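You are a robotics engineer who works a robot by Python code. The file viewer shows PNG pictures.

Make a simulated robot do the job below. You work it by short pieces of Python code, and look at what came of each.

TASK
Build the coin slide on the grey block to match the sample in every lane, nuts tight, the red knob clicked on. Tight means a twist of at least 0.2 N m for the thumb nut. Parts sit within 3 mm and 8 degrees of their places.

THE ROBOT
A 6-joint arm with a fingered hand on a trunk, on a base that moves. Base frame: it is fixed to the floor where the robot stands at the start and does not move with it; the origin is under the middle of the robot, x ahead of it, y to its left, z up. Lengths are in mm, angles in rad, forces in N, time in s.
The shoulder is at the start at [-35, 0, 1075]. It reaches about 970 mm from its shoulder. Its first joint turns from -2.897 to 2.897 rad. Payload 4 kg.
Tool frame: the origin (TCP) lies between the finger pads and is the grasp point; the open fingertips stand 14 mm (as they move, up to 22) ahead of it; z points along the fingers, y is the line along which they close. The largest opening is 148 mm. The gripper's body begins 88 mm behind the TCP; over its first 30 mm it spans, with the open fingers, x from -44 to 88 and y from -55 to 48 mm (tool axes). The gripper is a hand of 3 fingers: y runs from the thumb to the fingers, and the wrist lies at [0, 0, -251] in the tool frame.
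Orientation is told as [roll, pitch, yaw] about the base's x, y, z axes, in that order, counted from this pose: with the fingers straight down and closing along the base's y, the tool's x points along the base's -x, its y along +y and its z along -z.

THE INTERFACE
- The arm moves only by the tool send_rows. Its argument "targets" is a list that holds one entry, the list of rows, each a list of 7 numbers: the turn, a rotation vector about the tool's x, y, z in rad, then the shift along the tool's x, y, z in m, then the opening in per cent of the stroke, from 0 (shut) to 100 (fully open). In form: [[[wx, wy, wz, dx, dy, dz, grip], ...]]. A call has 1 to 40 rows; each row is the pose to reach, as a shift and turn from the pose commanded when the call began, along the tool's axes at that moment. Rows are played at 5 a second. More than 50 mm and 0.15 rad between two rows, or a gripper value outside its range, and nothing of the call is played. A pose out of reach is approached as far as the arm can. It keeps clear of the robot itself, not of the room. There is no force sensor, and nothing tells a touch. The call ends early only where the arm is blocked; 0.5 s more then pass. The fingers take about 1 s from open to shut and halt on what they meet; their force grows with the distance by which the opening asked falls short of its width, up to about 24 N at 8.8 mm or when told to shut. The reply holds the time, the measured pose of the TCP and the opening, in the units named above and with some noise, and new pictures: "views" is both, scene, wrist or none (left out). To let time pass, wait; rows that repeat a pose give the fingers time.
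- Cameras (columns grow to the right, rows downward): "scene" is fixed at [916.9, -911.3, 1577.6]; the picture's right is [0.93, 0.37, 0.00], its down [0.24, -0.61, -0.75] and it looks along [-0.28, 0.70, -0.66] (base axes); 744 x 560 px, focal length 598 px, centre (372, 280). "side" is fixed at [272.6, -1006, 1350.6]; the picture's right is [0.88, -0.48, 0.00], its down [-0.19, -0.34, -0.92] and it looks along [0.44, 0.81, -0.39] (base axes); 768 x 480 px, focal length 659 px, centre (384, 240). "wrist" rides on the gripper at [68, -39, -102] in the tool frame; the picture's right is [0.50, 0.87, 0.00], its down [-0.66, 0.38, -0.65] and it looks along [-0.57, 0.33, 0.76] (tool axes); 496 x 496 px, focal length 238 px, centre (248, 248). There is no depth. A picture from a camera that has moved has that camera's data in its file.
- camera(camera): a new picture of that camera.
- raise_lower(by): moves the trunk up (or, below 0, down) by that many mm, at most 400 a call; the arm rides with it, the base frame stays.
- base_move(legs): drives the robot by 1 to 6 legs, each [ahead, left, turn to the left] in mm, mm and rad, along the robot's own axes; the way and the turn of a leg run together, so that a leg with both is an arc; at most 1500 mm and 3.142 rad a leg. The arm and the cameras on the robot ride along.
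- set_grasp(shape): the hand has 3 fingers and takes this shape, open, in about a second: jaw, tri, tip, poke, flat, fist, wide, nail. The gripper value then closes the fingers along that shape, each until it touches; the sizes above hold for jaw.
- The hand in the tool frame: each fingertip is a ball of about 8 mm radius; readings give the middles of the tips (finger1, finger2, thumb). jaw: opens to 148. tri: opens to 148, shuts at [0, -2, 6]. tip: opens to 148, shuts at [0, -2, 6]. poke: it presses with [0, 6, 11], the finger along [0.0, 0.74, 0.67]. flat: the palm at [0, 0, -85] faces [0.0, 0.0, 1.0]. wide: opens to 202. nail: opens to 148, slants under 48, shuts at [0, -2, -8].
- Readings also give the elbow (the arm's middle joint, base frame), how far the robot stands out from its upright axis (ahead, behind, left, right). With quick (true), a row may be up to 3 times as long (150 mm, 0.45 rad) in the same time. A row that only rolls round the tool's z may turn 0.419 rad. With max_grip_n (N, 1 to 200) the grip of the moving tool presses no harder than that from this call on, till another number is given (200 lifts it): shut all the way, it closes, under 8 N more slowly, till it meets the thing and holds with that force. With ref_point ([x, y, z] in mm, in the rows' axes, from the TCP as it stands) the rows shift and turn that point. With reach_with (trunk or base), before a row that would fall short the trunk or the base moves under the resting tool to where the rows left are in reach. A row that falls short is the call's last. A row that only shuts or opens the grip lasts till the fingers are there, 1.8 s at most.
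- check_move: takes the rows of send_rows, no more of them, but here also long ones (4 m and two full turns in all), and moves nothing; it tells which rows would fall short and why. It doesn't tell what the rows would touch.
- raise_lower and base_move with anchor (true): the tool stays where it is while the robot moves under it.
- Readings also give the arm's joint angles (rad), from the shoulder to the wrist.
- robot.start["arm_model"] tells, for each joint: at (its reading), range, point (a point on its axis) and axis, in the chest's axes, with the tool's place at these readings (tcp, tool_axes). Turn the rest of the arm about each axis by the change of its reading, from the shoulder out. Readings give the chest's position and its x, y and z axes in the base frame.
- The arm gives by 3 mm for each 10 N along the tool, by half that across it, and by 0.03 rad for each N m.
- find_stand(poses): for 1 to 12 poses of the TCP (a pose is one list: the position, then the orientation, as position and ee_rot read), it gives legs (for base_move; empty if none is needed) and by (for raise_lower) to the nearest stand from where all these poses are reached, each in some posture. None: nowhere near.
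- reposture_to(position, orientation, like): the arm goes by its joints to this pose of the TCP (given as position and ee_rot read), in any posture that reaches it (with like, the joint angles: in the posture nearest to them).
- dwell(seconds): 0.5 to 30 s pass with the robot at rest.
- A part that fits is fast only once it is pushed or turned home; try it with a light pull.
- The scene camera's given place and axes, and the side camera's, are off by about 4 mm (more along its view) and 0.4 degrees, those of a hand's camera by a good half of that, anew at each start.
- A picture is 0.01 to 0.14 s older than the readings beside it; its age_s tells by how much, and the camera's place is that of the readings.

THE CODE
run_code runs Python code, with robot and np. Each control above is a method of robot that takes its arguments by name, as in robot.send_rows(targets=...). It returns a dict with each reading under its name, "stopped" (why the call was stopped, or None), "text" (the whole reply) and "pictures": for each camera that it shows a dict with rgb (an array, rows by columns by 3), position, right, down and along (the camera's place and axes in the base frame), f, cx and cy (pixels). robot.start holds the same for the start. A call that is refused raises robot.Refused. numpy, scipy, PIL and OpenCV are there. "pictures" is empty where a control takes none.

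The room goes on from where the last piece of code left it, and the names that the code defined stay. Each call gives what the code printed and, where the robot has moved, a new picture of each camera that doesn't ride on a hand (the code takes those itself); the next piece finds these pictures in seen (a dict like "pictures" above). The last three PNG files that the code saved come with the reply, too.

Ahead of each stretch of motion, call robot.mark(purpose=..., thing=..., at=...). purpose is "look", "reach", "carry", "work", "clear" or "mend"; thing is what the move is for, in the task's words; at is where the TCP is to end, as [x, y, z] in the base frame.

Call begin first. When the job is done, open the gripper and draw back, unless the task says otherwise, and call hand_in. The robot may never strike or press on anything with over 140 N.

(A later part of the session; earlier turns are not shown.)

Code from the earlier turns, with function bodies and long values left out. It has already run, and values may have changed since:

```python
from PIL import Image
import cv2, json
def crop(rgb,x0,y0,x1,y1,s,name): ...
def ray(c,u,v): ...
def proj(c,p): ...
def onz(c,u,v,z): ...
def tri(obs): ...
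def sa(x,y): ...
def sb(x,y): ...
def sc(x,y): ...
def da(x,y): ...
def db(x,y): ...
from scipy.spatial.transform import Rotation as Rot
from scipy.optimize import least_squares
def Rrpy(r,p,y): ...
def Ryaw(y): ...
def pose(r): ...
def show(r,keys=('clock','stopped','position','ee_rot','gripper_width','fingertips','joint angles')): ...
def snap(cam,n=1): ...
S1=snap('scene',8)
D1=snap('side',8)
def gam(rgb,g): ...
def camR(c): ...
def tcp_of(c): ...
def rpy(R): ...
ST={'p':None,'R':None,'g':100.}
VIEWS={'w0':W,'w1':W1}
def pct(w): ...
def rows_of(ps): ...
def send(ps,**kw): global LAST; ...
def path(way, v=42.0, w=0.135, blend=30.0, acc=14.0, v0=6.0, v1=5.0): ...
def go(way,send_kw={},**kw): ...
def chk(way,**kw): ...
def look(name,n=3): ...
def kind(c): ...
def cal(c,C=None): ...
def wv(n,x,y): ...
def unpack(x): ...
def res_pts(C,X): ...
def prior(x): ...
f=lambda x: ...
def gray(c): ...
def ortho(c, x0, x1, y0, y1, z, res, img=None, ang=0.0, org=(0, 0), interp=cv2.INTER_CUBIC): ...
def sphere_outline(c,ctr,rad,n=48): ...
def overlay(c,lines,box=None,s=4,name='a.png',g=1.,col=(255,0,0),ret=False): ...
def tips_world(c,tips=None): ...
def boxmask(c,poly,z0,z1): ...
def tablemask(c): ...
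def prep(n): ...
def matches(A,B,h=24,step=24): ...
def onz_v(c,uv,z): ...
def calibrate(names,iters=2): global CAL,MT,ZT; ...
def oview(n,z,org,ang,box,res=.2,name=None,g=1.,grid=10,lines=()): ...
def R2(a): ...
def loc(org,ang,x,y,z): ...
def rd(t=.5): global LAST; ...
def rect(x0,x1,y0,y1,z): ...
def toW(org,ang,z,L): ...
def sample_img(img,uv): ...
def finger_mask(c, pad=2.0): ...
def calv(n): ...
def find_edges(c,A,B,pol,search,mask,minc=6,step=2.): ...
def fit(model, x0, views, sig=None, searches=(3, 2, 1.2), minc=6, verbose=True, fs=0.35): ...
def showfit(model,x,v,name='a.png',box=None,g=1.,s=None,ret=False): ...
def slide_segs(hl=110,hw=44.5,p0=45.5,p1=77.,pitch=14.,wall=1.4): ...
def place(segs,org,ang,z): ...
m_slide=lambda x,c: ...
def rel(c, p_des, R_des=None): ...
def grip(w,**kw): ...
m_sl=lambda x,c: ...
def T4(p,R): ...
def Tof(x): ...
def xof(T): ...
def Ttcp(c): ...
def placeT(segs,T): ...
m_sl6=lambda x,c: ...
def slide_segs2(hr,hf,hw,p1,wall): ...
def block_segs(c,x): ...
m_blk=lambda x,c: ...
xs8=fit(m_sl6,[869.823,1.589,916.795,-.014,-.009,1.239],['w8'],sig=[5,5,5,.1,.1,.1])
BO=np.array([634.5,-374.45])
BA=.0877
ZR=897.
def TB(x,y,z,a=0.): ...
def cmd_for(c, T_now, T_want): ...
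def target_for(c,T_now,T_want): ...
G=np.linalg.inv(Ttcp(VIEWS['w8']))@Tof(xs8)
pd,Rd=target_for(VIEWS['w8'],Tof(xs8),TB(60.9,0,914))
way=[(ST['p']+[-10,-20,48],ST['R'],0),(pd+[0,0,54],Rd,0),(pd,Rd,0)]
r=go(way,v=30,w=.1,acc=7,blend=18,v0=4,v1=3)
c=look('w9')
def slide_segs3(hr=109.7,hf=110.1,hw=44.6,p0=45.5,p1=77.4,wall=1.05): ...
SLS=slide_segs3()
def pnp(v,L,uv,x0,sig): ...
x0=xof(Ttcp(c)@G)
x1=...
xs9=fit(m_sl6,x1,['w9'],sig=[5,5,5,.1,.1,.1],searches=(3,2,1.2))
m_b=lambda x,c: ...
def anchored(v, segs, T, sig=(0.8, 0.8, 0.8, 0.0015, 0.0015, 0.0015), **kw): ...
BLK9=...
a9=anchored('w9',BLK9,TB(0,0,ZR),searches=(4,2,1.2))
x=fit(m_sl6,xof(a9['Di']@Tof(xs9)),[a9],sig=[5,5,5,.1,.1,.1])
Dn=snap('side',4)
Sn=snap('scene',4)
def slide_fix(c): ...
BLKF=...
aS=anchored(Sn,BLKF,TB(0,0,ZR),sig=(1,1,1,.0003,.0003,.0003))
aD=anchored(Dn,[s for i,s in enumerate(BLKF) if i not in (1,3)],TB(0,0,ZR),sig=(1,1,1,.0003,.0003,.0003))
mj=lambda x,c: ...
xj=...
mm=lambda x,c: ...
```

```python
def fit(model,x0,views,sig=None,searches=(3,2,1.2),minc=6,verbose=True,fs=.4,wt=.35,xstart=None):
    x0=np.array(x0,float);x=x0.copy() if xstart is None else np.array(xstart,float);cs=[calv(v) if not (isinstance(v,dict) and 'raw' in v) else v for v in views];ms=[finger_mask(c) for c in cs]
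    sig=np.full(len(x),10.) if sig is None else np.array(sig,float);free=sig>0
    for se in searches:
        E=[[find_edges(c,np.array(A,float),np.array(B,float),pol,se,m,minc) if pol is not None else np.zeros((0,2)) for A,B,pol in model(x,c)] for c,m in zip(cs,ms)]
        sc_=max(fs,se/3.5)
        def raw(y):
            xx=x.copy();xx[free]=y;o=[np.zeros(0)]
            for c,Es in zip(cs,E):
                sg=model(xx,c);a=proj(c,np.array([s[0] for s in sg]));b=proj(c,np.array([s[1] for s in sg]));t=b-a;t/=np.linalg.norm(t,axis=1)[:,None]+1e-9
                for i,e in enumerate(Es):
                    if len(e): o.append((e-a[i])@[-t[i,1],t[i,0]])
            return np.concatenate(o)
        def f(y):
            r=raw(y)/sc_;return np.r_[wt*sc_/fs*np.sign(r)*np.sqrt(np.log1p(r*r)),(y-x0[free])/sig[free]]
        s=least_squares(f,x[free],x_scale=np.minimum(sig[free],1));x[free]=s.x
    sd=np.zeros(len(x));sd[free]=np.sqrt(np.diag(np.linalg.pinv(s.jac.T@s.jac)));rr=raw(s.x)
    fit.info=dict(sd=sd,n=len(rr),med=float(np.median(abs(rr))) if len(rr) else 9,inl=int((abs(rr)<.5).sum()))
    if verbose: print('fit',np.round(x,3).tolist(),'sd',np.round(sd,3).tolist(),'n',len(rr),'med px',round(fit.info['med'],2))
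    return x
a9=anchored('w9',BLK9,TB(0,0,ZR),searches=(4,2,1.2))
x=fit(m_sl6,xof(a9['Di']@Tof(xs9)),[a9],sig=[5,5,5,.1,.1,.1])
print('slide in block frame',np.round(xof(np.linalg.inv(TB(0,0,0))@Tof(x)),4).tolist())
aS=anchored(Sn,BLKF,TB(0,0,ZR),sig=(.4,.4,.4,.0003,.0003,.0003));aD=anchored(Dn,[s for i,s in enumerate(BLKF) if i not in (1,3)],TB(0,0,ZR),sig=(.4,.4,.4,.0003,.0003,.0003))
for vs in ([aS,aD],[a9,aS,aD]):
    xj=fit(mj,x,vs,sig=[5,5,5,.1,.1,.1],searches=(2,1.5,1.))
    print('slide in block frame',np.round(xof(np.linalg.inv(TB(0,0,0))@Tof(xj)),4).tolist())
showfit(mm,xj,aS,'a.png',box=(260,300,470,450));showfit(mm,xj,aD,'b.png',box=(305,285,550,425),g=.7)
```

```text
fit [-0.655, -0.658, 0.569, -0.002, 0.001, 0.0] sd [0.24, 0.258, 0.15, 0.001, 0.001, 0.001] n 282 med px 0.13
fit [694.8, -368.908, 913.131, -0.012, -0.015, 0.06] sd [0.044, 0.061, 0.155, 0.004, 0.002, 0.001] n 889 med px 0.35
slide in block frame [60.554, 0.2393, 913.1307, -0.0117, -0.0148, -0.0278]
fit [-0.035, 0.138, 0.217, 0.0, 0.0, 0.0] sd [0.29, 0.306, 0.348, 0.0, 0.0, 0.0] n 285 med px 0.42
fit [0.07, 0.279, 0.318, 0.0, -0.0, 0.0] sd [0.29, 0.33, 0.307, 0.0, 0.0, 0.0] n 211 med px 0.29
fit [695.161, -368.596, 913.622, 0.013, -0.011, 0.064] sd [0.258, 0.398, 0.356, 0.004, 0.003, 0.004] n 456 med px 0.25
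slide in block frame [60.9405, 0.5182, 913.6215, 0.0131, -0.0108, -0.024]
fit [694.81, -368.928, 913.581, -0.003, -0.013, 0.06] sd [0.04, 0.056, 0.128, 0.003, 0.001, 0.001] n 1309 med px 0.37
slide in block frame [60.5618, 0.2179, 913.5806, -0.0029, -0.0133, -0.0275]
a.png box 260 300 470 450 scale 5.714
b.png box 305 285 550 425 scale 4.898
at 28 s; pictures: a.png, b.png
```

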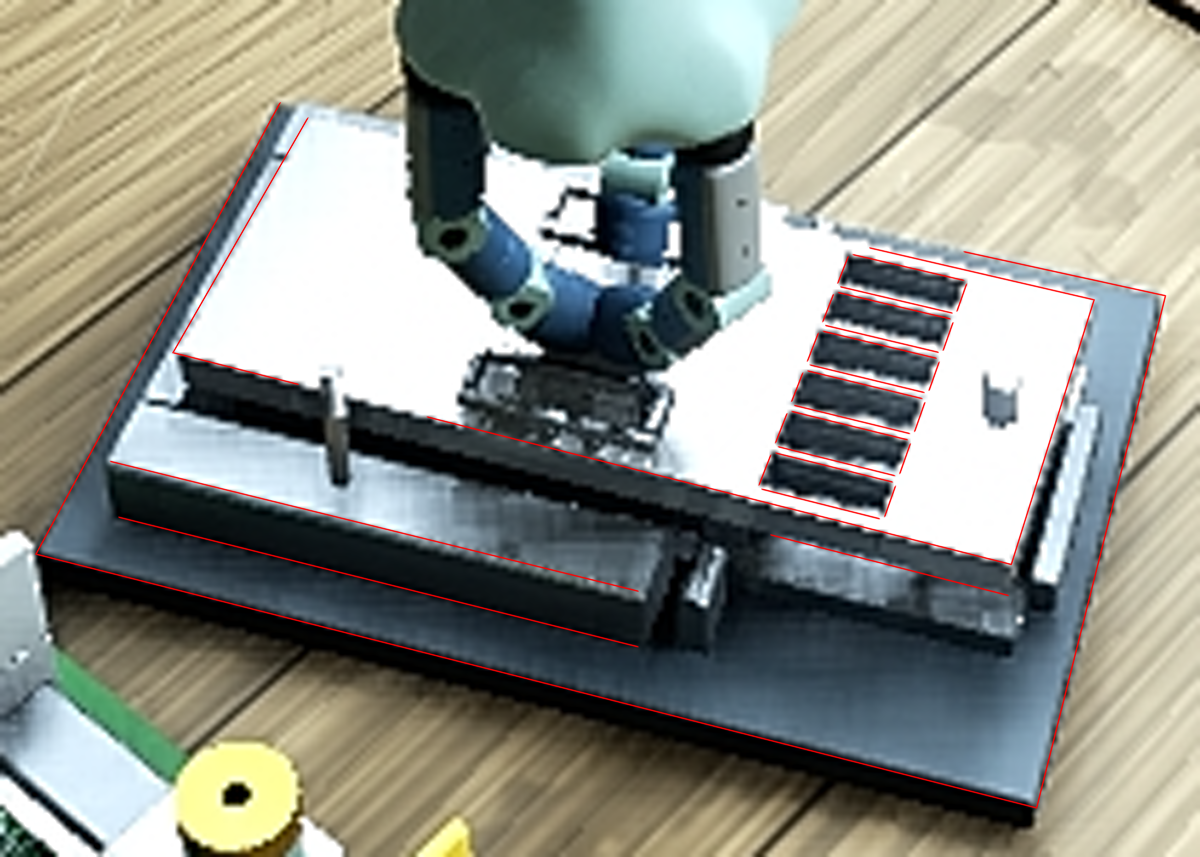

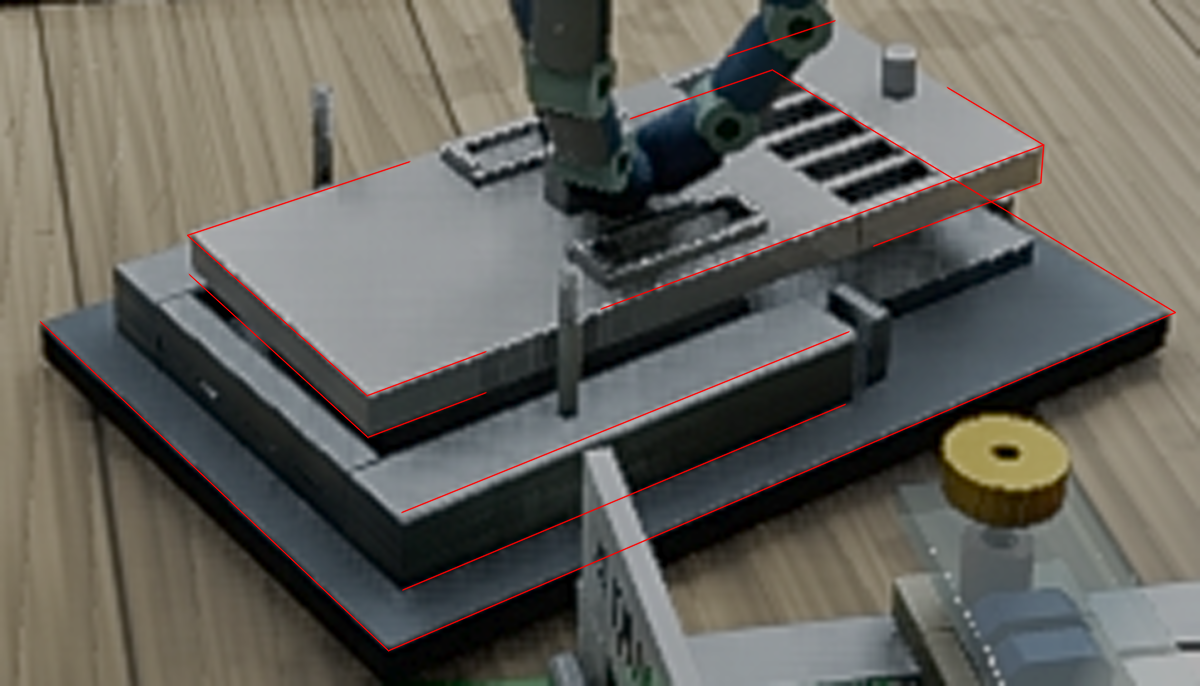

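```python
def shift_cmd(T_now,T_want):
    # commanded pose that takes a held thing from T_now to T_want
    D=T_want@np.linalg.inv(T_now);T=D@T4(ST['p'],ST['R']);return T[:3,3],T[:3,:3]
def inB(x): return np.round(xof(np.linalg.inv(TB(0,0,0))@Tof(x)),4).tolist()
pd,Rd=shift_cmd(Tof(xj),TB(61.2,0,910))
r=go([(pd,Rd,0)],v=3,v0=2,v1=2,w=.012);show(r)
def meas_slide(name,xg):
    c=look(name);a=anchored(name,BLK9,TB(0,0,ZR),searches=(4,2,1.2),verbose=False)
    x=fit(m_sl6,xg,[a],sig=[5,5,5,.1,.1,.1],verbose=False);print('wrist',inB(x),fit.info['med'])
    x=fit(mj,x,[a,calv(snap('scene',2)),calv(snap('side',2))],sig=[5,5,5,.1,.1,.1],searches=(2,1.5,1.),verbose=False);print('all',inB(x))
    return x,a
xj,a=meas_slide('w10',xof(TB(61.2,0,910)))
showfit(m_sl6,xj,a,box=(0,0,496,420))
```

```text
{'clock': 28.8, 'stopped': None, 'position': [691.4, -376.1, 926.9], 'ee_rot': [-0.024, -0.024, -3.051], 'gripper_width': 14.3, 'fingertips': [[6.1, 5.0, 1.7], [-3.7, 3.6, 4.7], [0.3, -16.6, 5.1]], 'joint angles': [0.562, 0.723, 0.0, 1.138, 0.091, 1.173, 0.592]}
w10 tcp [689.91, -375.93, 927.57] [-0.0217, -0.0259, -3.0534] cmd [690.69, -375.71, 927.42] [-0.0223, -0.0229, -3.0505]
wrist [60.6125, 0.9777, 909.2538, -0.0056, -0.0007, -0.0159] 0.35696079807714315
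all [60.5897, 0.9819, 909.6395, -0.0, -0.0013, -0.0147]
a.png box 0 0 496 420 scale 2.419
at 29 s; pictures: scene, side, a.png
```

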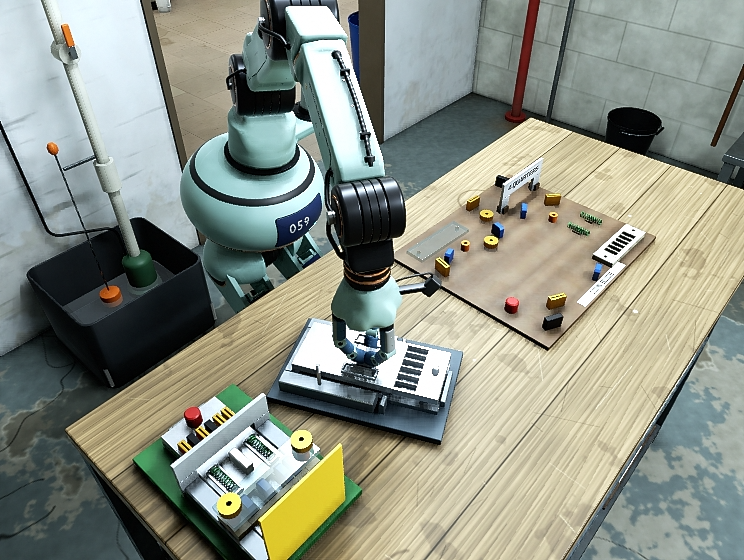

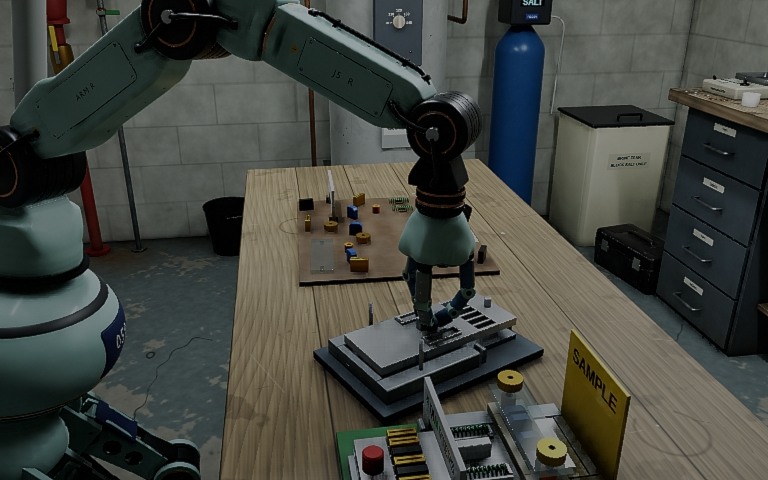

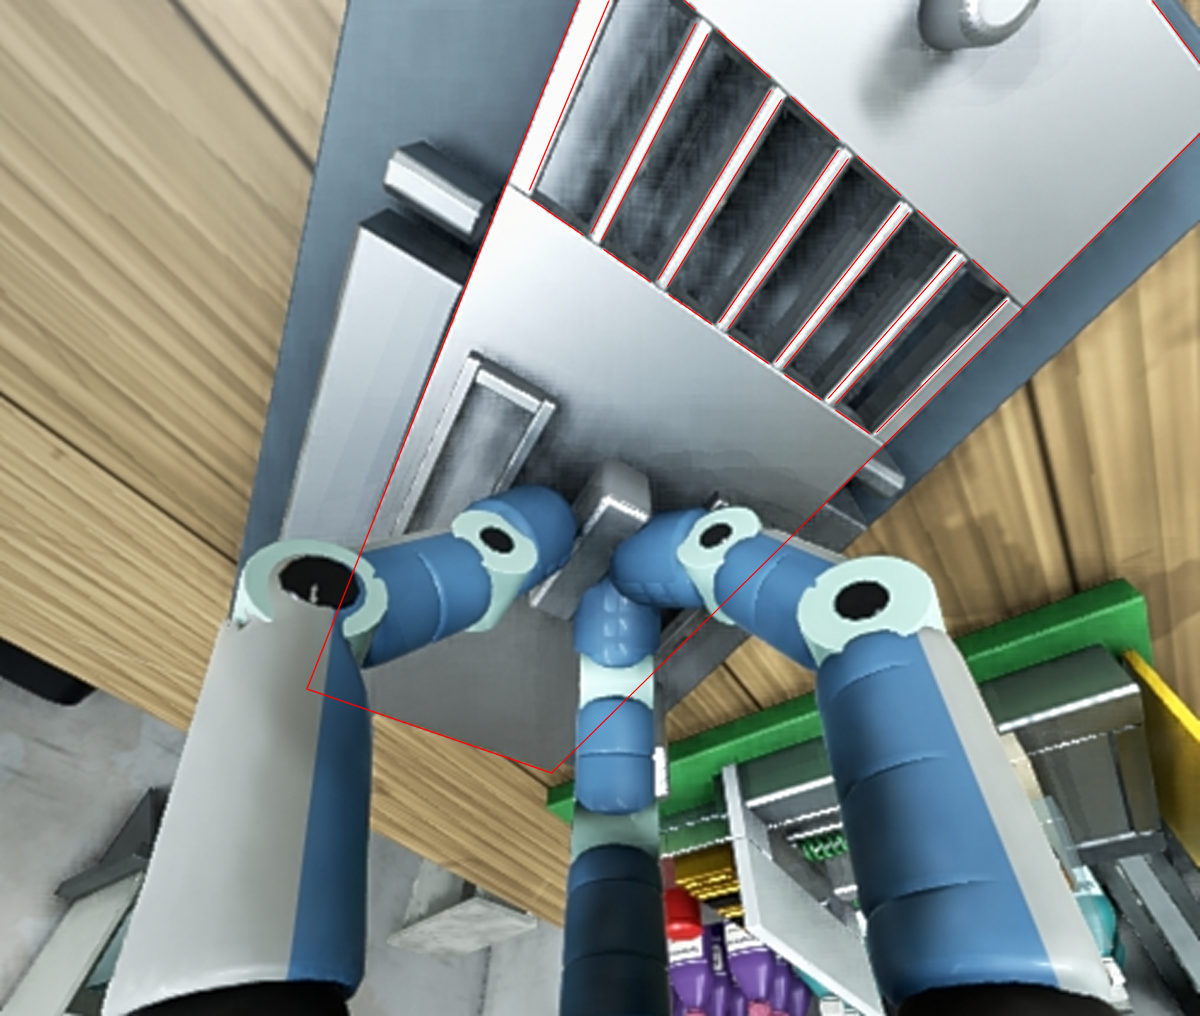

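```python
p1,R1=shift_cmd(Tof(xj),TB(61.3,-.1,909.6,.003));p2,R2_=shift_cmd(Tof(xj),TB(61.3,-.1,905.5,.003))
r=send([(p1,R1,0),(p1,R1,0),((p1+p2)/2,R2_,0),(p2,R2_,0)]);show(r)
xj,a=meas_slide('w11',xof(TB(61.2,0,905.5)))
showfit(m_sl6,xj,a,box=(0,0,496,420))
```

```text
{'clock': 30.1, 'stopped': None, 'position': [692.3, -377.9, 923.8], 'ee_rot': [-0.022, -0.024, -3.034], 'gripper_width': 14.3, 'fingertips': [[6.1, 5.0, 1.7], [-3.7, 3.6, 4.7], [0.3, -16.6, 5.1]], 'joint angles': [0.562, 0.733, 0.0, 1.129, 0.089, 1.169, 0.574]}
w11 tcp [690.95, -378.04, 922.47] [-0.0223, -0.0249, -3.034] cmd [691.65, -376.8, 923.29] [-0.0223, -0.0242, -3.0328]
wrist [61.7826, -0.9417, 905.4588, -0.0024, -0.0117, -0.001] 0.3602379756330981
all [61.7699, -0.9725, 906.1246, 0.0081, -0.0098, 0.0002]
a.png box 0 0 496 420 scale 2.419
at 30 s; pictures: scene, side, a.png
```

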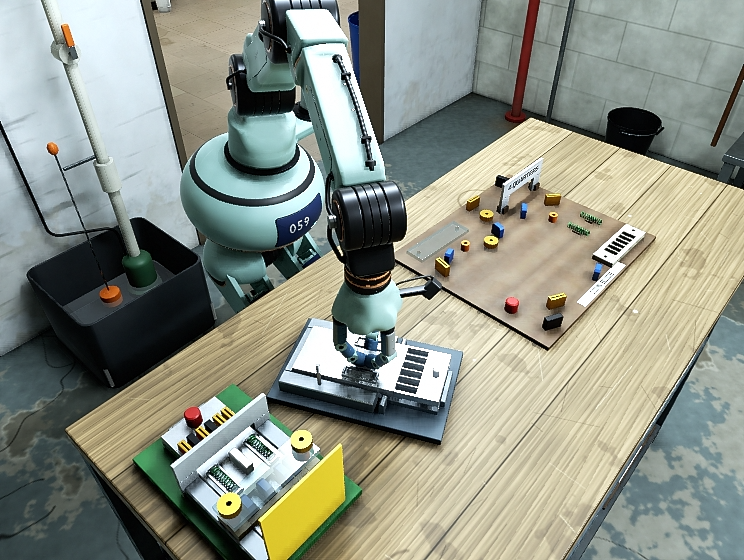

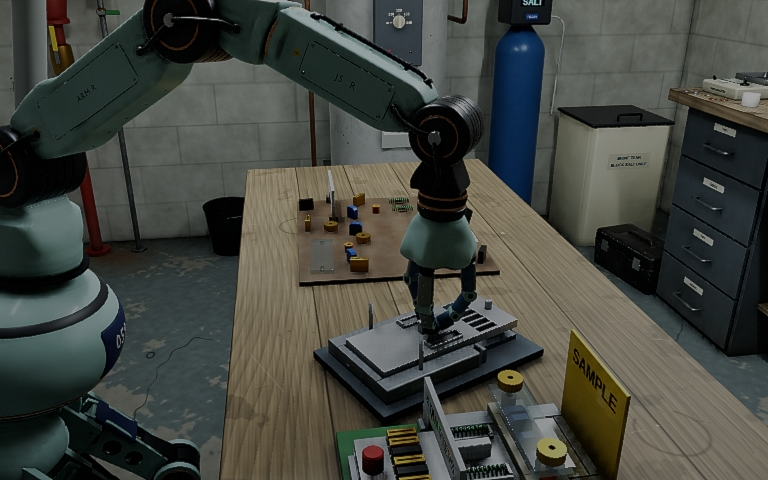

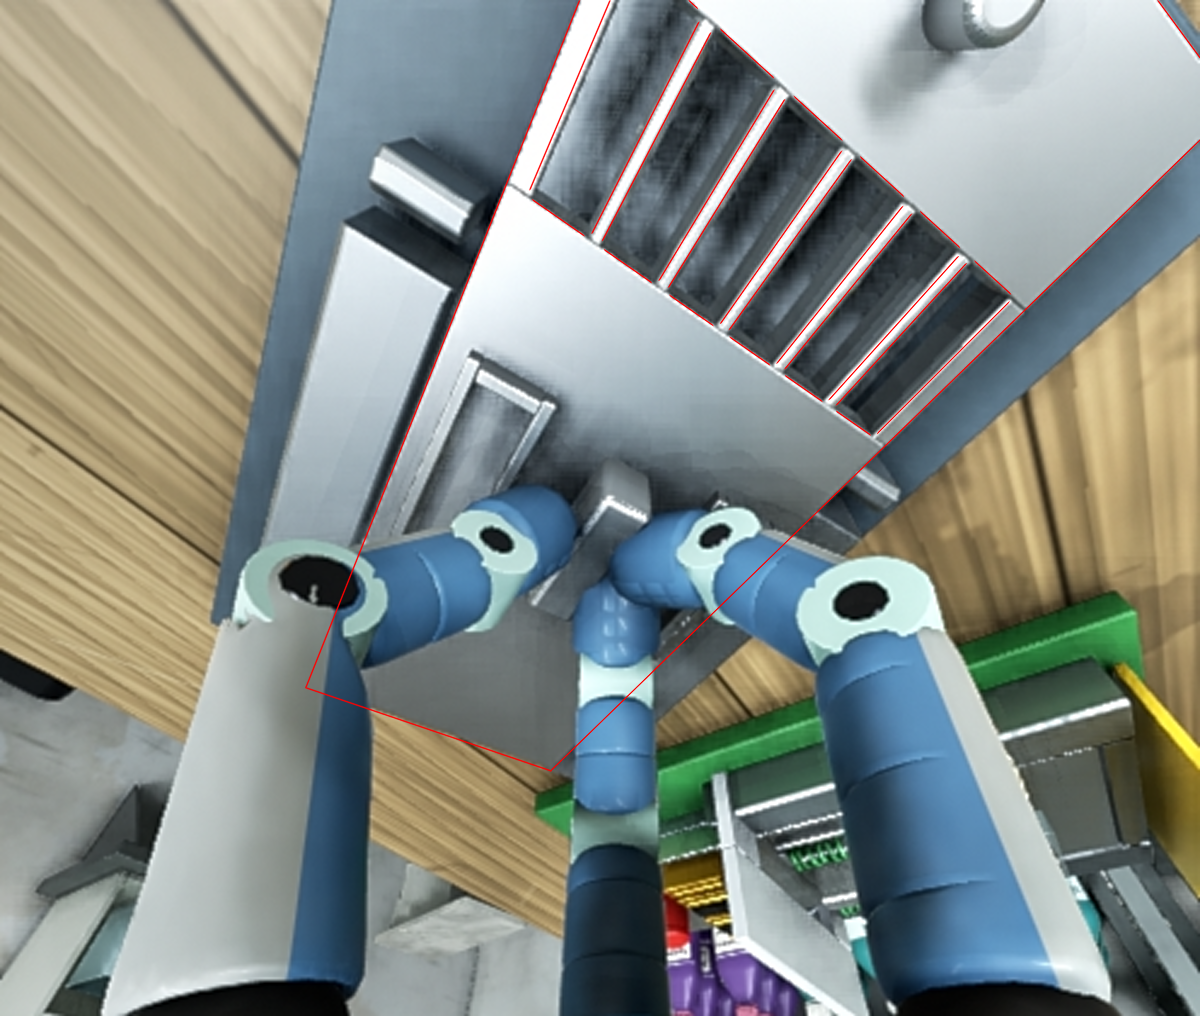

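```python
p1,R1=shift_cmd(Tof([*xj[:3],0,-.004,xj[5]]),TB(60.9,-.3,895.8,0))
r=go([(p1,R1,0)],v=3.5,v0=3,v1=2);show(r)
xj,a=meas_slide('w12',xof(TB(61.,-.5,896.5)))
showfit(m_sl6,xj,a,box=(0,0,496,420))
```

```text
{'clock': 31.6, 'stopped': None, 'position': [691.2, -376.3, 913.8], 'ee_rot': [-0.02, -0.025, -3.034], 'gripper_width': 14.6, 'fingertips': [[6.1, 5.0, 1.7], [-3.7, 3.6, 4.7], [0.3, -16.6, 5.1]], 'joint angles': [0.559, 0.738, 0.0, 1.145, 0.089, 1.147, 0.576]}
w12 tcp [690.72, -376.5, 914.08] [-0.0195, -0.025, -3.0329] cmd [690.79, -376.2, 912.99] [-0.0224, -0.0282, -3.0331]
wrist [62.1221, -0.0592, 898.0555, -0.0229, -0.0146, -0.0048] 0.3068237540856388
all [62.1298, -0.0876, 898.1561, -0.0144, -0.0183, -0.0042]
a.png box 0 0 496 420 scale 2.419
at 32 s; pictures: scene, side, a.png
```

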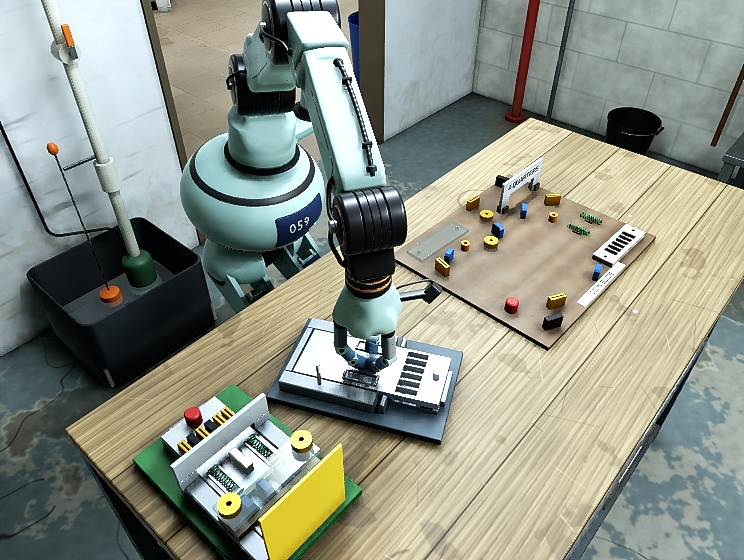

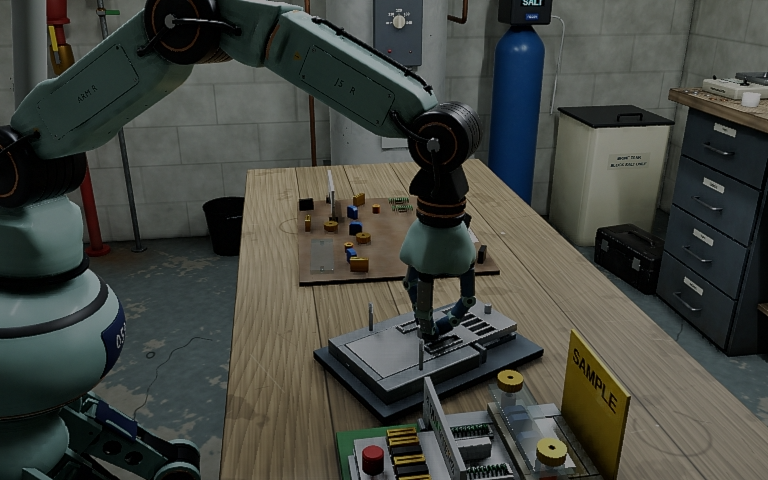

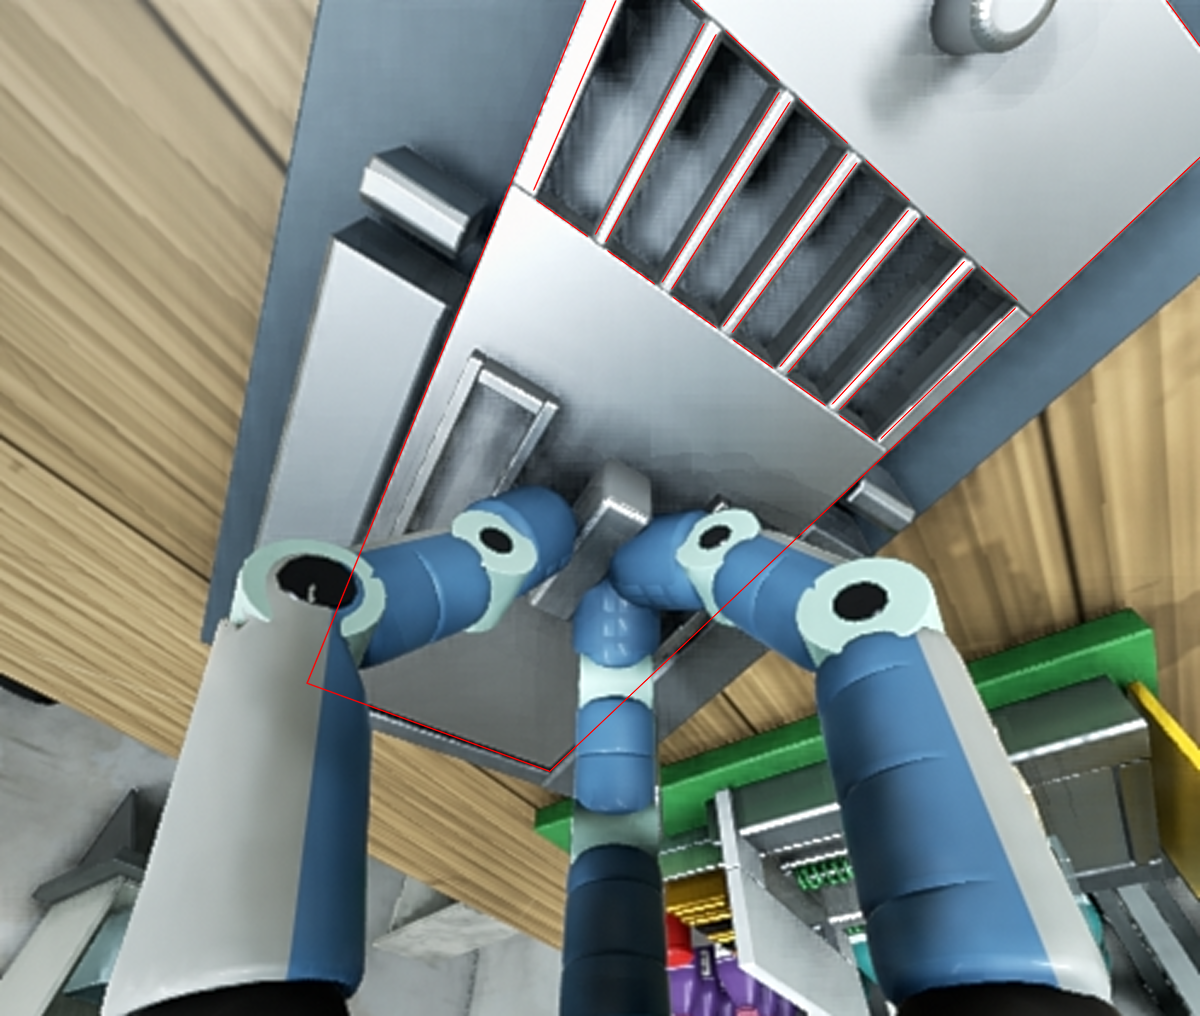

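```python
Dn=snap('side',3);Sn=snap('scene',3)
im=[overlay(cal(Sn),[],box=(400,340,470,430),s=10,ret=True,g=1.3),overlay(cal(S1),[],box=(400,340,470,430),s=10,ret=True,g=1.3)]
Image.fromarray(np.hstack(im)).save('a.png')
im=[overlay(cal(Dn),[],box=(320,290,550,410),s=5,ret=True,g=.7),overlay(cal(D1),[],box=(320,290,550,410),s=5,ret=True,g=.7)]
Image.fromarray(np.vstack(im)).save('b.png')
```

```text
at 32 s; pictures: a.png, b.png
```

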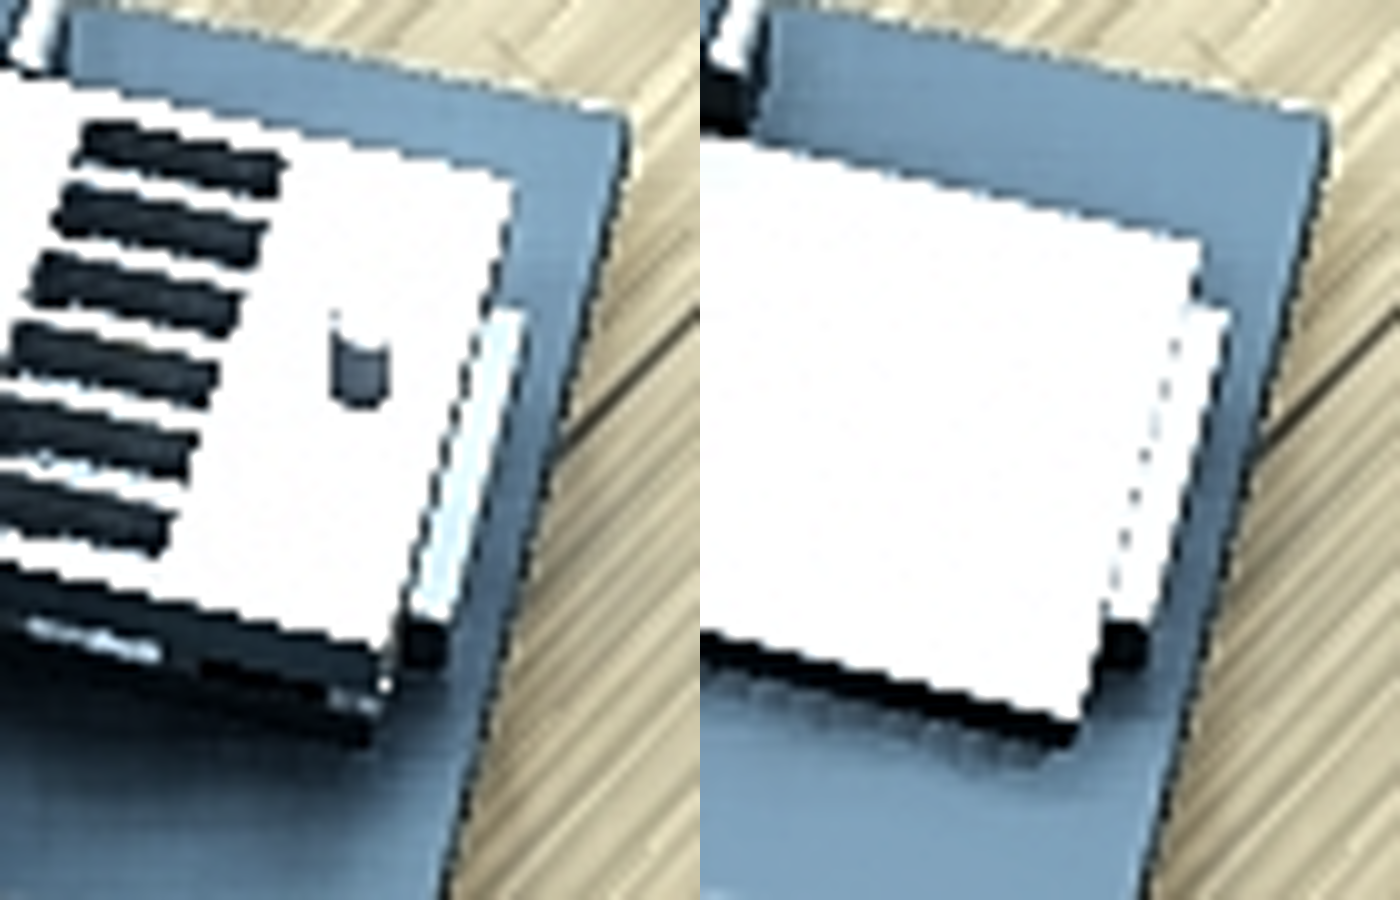

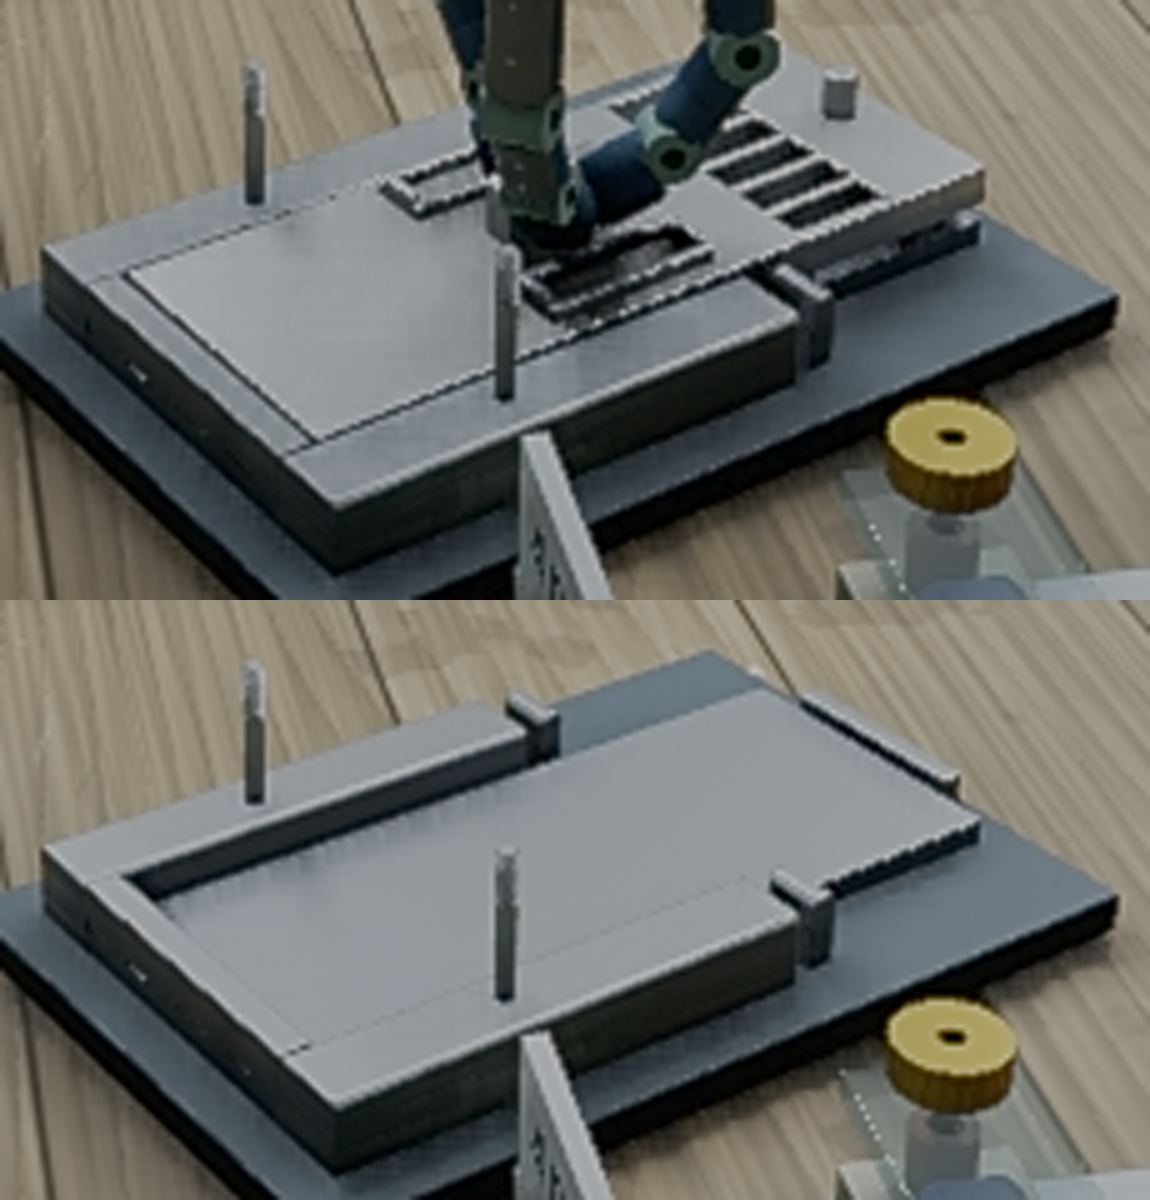

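```python
ex=np.r_[R2(BA)[:,0],0];ey=np.r_[R2(BA)[:,1],0];ez=np.array([0,0,1.])
p0=ST['p'].copy();R_=ST['R']
r=send([(p0-1.3*ex+.3*ez,R_,0),(p0-2.6*ex+.3*ez,R_,0),(p0-2.6*ex-.8*ez,R_,0),(p0-2.4*ex-1.8*ez,R_,0)]);show(r)
xj,a=meas_slide('w13',xof(TB(60.5,0,896.5)))
Dn=snap('side',3)
overlay(cal(Dn),[],box=(320,290,550,410),s=5,g=.7)
```

```text
{'clock': 32.9, 'stopped': None, 'position': [690.0, -376.9, 913.1], 'ee_rot': [-0.02, -0.025, -3.034], 'gripper_width': 14.9, 'fingertips': [[6.1, 5.0, 1.7], [-3.7, 3.6, 4.7], [0.3, -16.6, 5.1]], 'joint angles': [0.562, 0.737, 0.0, 1.154, 0.089, 1.14, 0.572]}
w13 tcp [689.16, -377.32, 912.68] [-0.0203, -0.0239, -3.0344] cmd [688.4, -376.41, 911.19] [-0.0224, -0.0282, -3.0331]
wrist [59.7952, 0.3656, 894.9603, -0.0243, 0.0021, 0.0002] 0.31773480819523847
all [59.8176, 0.3246, 895.5618, -0.0135, 0.0042, 0.0012]
a.png box 320 290 550 410 scale 5
at 33 s; pictures: scene, side, a.png
```

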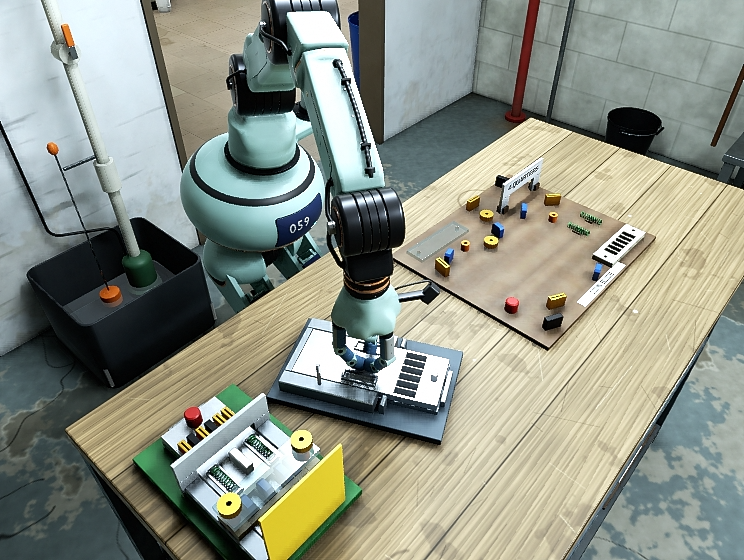

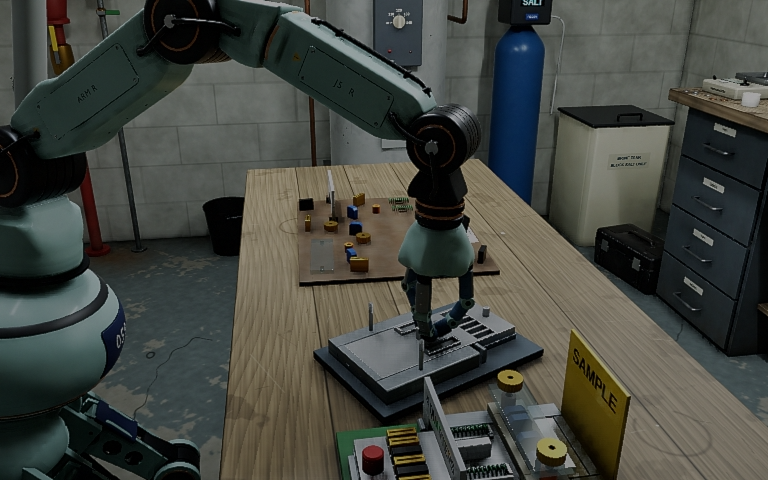

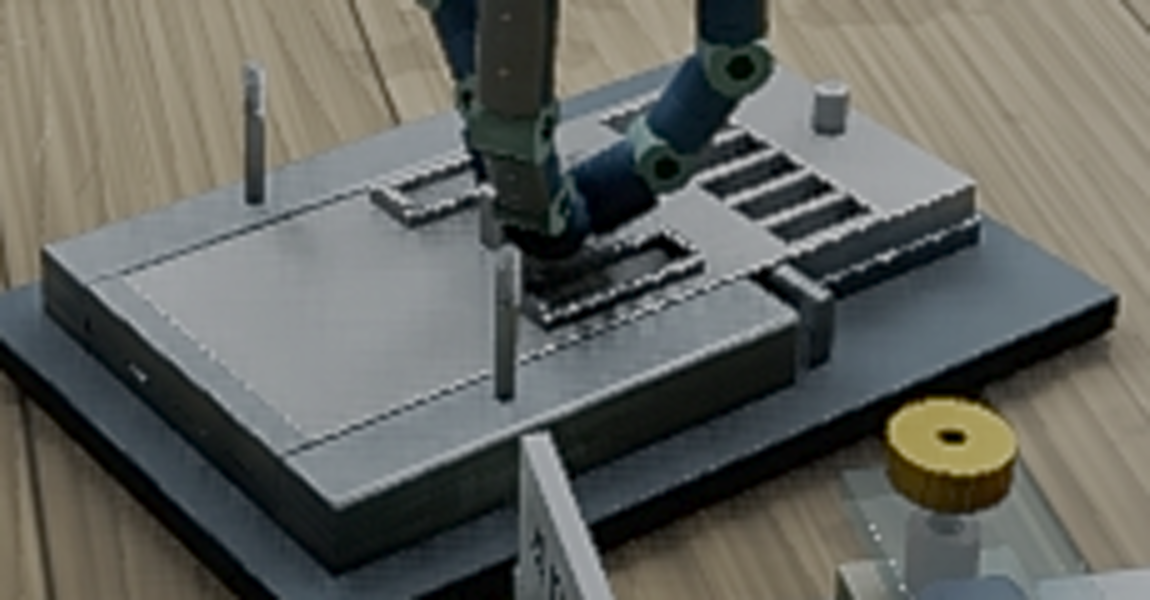

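```python
ZB=870.
c4=calv('w4')
for uv in [(943,147),(1052,243),(962,122),(927,168),(1067,225),(1032,263)]: print('spring',onz(c4,uv[0]/2.5,uv[1]/2.5,876))
oview('w4',876,(935,112),-.35,(-35,35,-25,25),.07,'a.png',grid=5)
def box_segs(c,T,L,Wd,H,ch=0.,trim=1.):
    # visible edges of an upright block (origin at the middle of its foot); ch: chamfer on the two top ends
    prof=[(-L/2,0),(L/2,0),(L/2,H-ch),(L/2-ch,H),(-L/2+ch,H),(-L/2,H-ch)] if ch else [(-L/2,0),(L/2,0),(L/2,H),(-L/2,H)]
    o=np.linalg.inv(T)[:3]@np.r_[c['position'],1];n=len(prof);vis=[]
    for i in range(n):
        a,b=np.array(prof[i]),np.array(prof[(i+1)%n]);t=b-a;nr=np.array([t[1],-t[0]])/np.linalg.norm(t);d=o[[0,2]]-a
        vis.append(nr@d/np.linalg.norm(np.r_[d,o[1]]))
    vs={s:(s*o[1]-Wd/2)/np.linalg.norm(o) for s in (-1,1)};S_=[]
    def add(A,B,v1,v2):
        A,B=np.array(A,float),np.array(B,float);t=(B-A)/np.linalg.norm(B-A)*min(trim,np.linalg.norm(B-A)/4)
        S_.append((A+t,B-t,0 if max(v1,v2)>.03 else None))
    for i in range(n):
        a,b=prof[i],prof[(i+1)%n]
        for s in (-1,1): add((a[0],s*Wd/2,a[1]),(b[0],s*Wd/2,b[1]),vis[i],vs[s])
        add((a[0],-Wd/2,a[1]),(a[0],Wd/2,a[1]),vis[i],vis[i-1])
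    return placeT(S_,T)
def showfit(model,x,v,name='a.png',box=None,g=1.,s=None,ret=False):
    c=calv(v) if not (isinstance(v,dict) and 'raw' in v) else v
    return overlay(c,[[A,B] for A,B,pol in model(np.array(x,float),c) if pol is not None and (np.array(A)-c['position'])@c['along']>10],box=box,s=s,name=name,g=g,ret=ret)
def tile(ims,name,h=560,per=3):
    ims=[cv2.resize(i,None,fx=h/max(i.shape[:2]),fy=h/max(i.shape[:2]),interpolation=cv2.INTER_AREA) for i in ims]
    out=np.zeros((h*int(np.ceil(len(ims)/per)),h*min(per,len(ims)),3),np.uint8)
    for k,i in enumerate(ims): out[k//per*h:k//per*h+i.shape[0],k%per*h:k%per*h+i.shape[1]]=i[:h,:h]
    Image.fromarray(out).save(name)
c6=calv('w6')
print([onz(c6,u/2.5,v/2.5,892) for u,v in [(66,170),(193,283),(226,292),(22,737),(130,780),(707,857),(780,833)]])
m_box=lambda x,c:box_segs(c,Tof([x[0],x[1],x[3],0,0,x[2]]),*x[4:])
xp=fit(m_box,[787,66,-.45,870,24,10,24,5],['w4','w5','w6','w8'],sig=[5,5,.3,1,3,3,3,2],searches=(8,5,3,2,1.2))
xi=fit(m_box,[717,-80,-.42,870,30,10,22,0],['w4','w5','w6'],sig=[5,5,.3,0,3,3,3,0],searches=(8,5,3,2,1.2))
tile([showfit(m_box,xp,v,ret=True) for v in ('w4','w5','w6')]+[showfit(m_box,xi,v,ret=True) for v in ('w4','w5','w6')],'b.png',h=450)
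```

```text
spring [916.4 127.3 876. ]
spring [956.8 112.5 876. ]
spring [918.6 132.6 876. ]
spring [914.4 122.7 876. ]
spring [958.3 116.9 876. ]
spring [954.3 107.1 876. ]
[array([779.8,  50.2, 892. ]), array([793.6,  37.8, 892. ]), array([798.5,  37.3, 892. ]), array([709.2, -95.1, 892. ]), array([ 732.3, -113. ,  892. ]), array([ 922.8, -128.6,  892. ]), array([ 943.2, -107.9,  892. ])]
fit [786.657, 63.672, -0.087, 870.099, 23.975, 6.033, 24.892, 3.967] sd [1.992, 0.588, 0.031, 0.978, 2.884, 0.777, 2.328, 1.021] n 39 med px 0.57
fit [710.479, -80.794, -0.545, 870.0, 25.167, 13.524, 21.78, 0.0] sd [0.716, 0.708, 0.032, 0.0, 0.726, 0.778, 0.641, 0.0] n 72 med px 0.36
at 33 s; pictures: a.png, b.png
```

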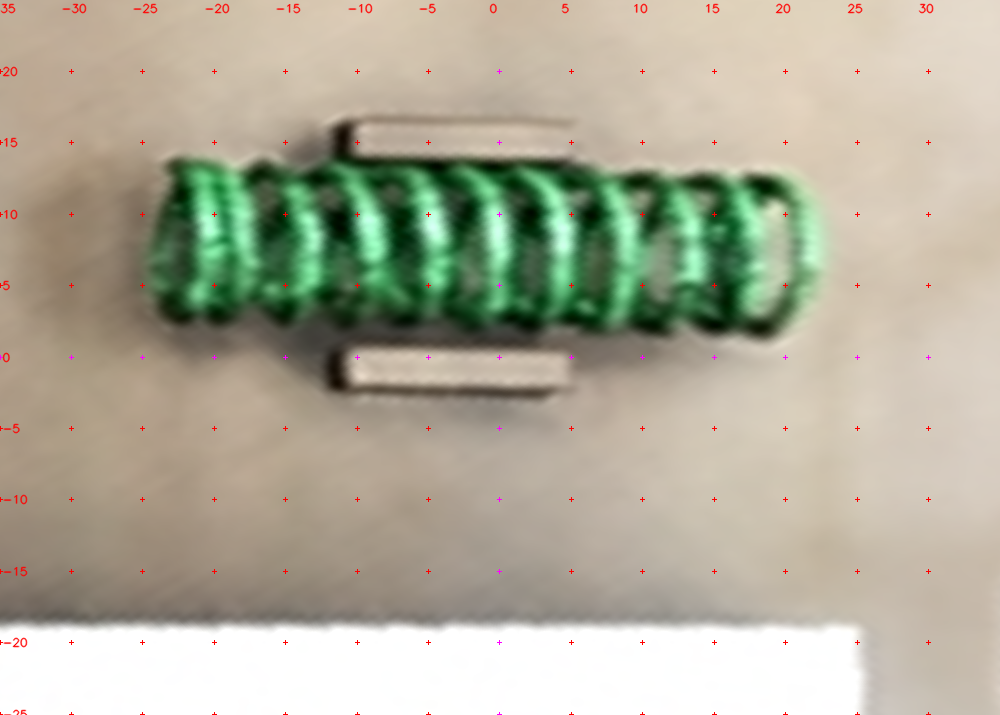

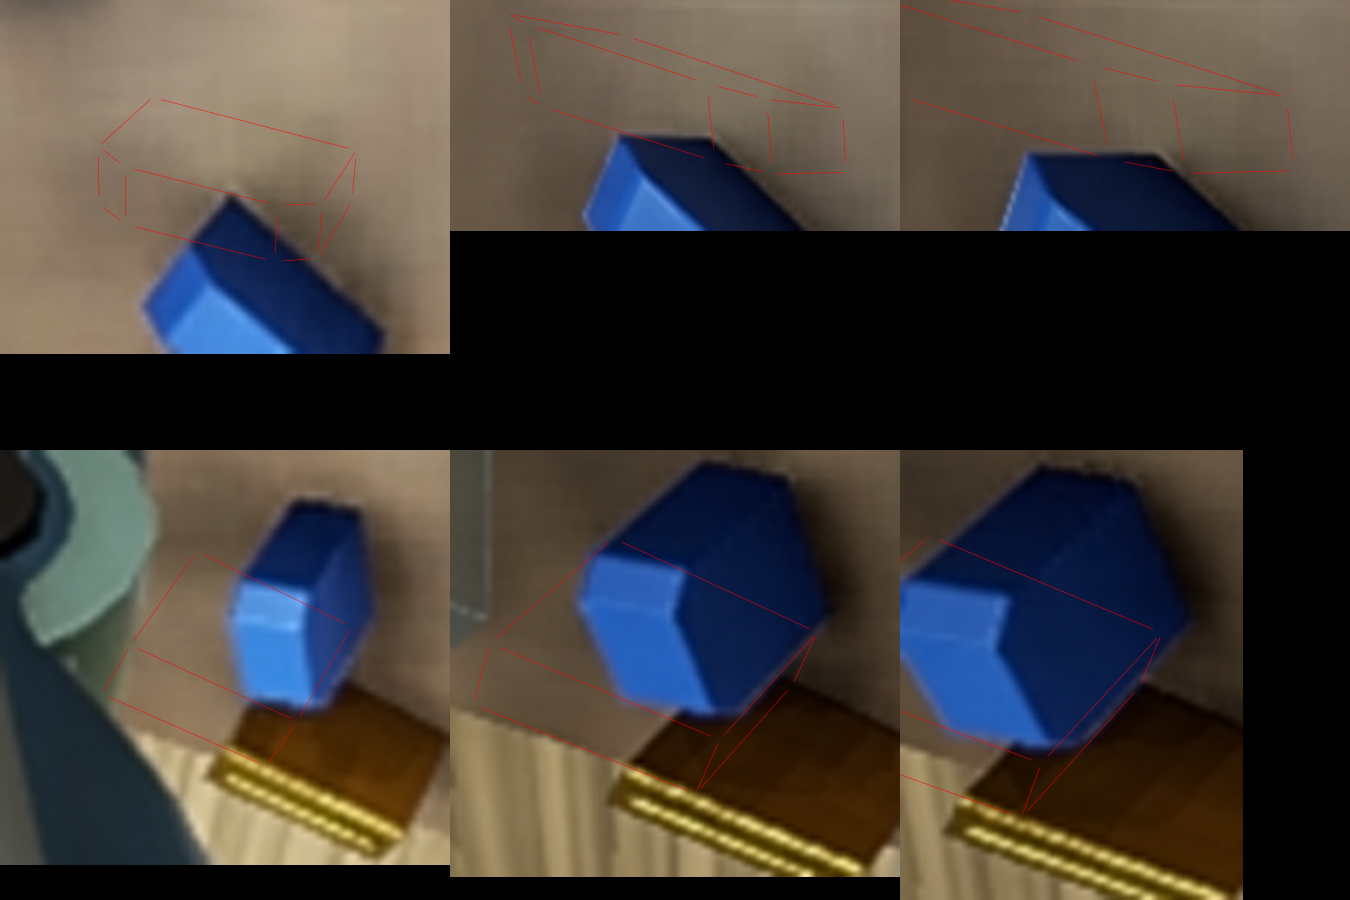

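```python
xp=fit(m_box,[787,48,-.68,870,24,10,26,5],['w4','w5','w6','w8'],sig=[5,5,.3,.5,3,3,3,2],searches=(8,5,3,2,1.2))
xi=fit(m_box,[722,-98,-.65,870,30,10,24,0],['w4','w5','w6'],sig=[5,5,.3,0,3,3,3,0],searches=(8,5,3,2,1.2))
tile([showfit(m_box,xp,v,ret=True) for v in ('w4','w5','w6')]+[showfit(m_box,xi,v,ret=True) for v in ('w4','w5','w6')],'b.png',h=450)
```

```text
fit [789.67, 49.201, -0.642, 870.475, 24.301, 9.296, 23.853, 4.603] sd [0.211, 0.092, 0.007, 0.433, 0.199, 0.115, 0.246, 0.128] n 405 med px 0.34
fit [724.364, -99.584, -0.596, 870.0, 30.042, 6.084, 22.649, 0.0] sd [0.27, 0.313, 0.023, 0.0, 0.359, 0.404, 0.224, 0.0] n 151 med px 0.14
at 33 s; pictures: b.png
```

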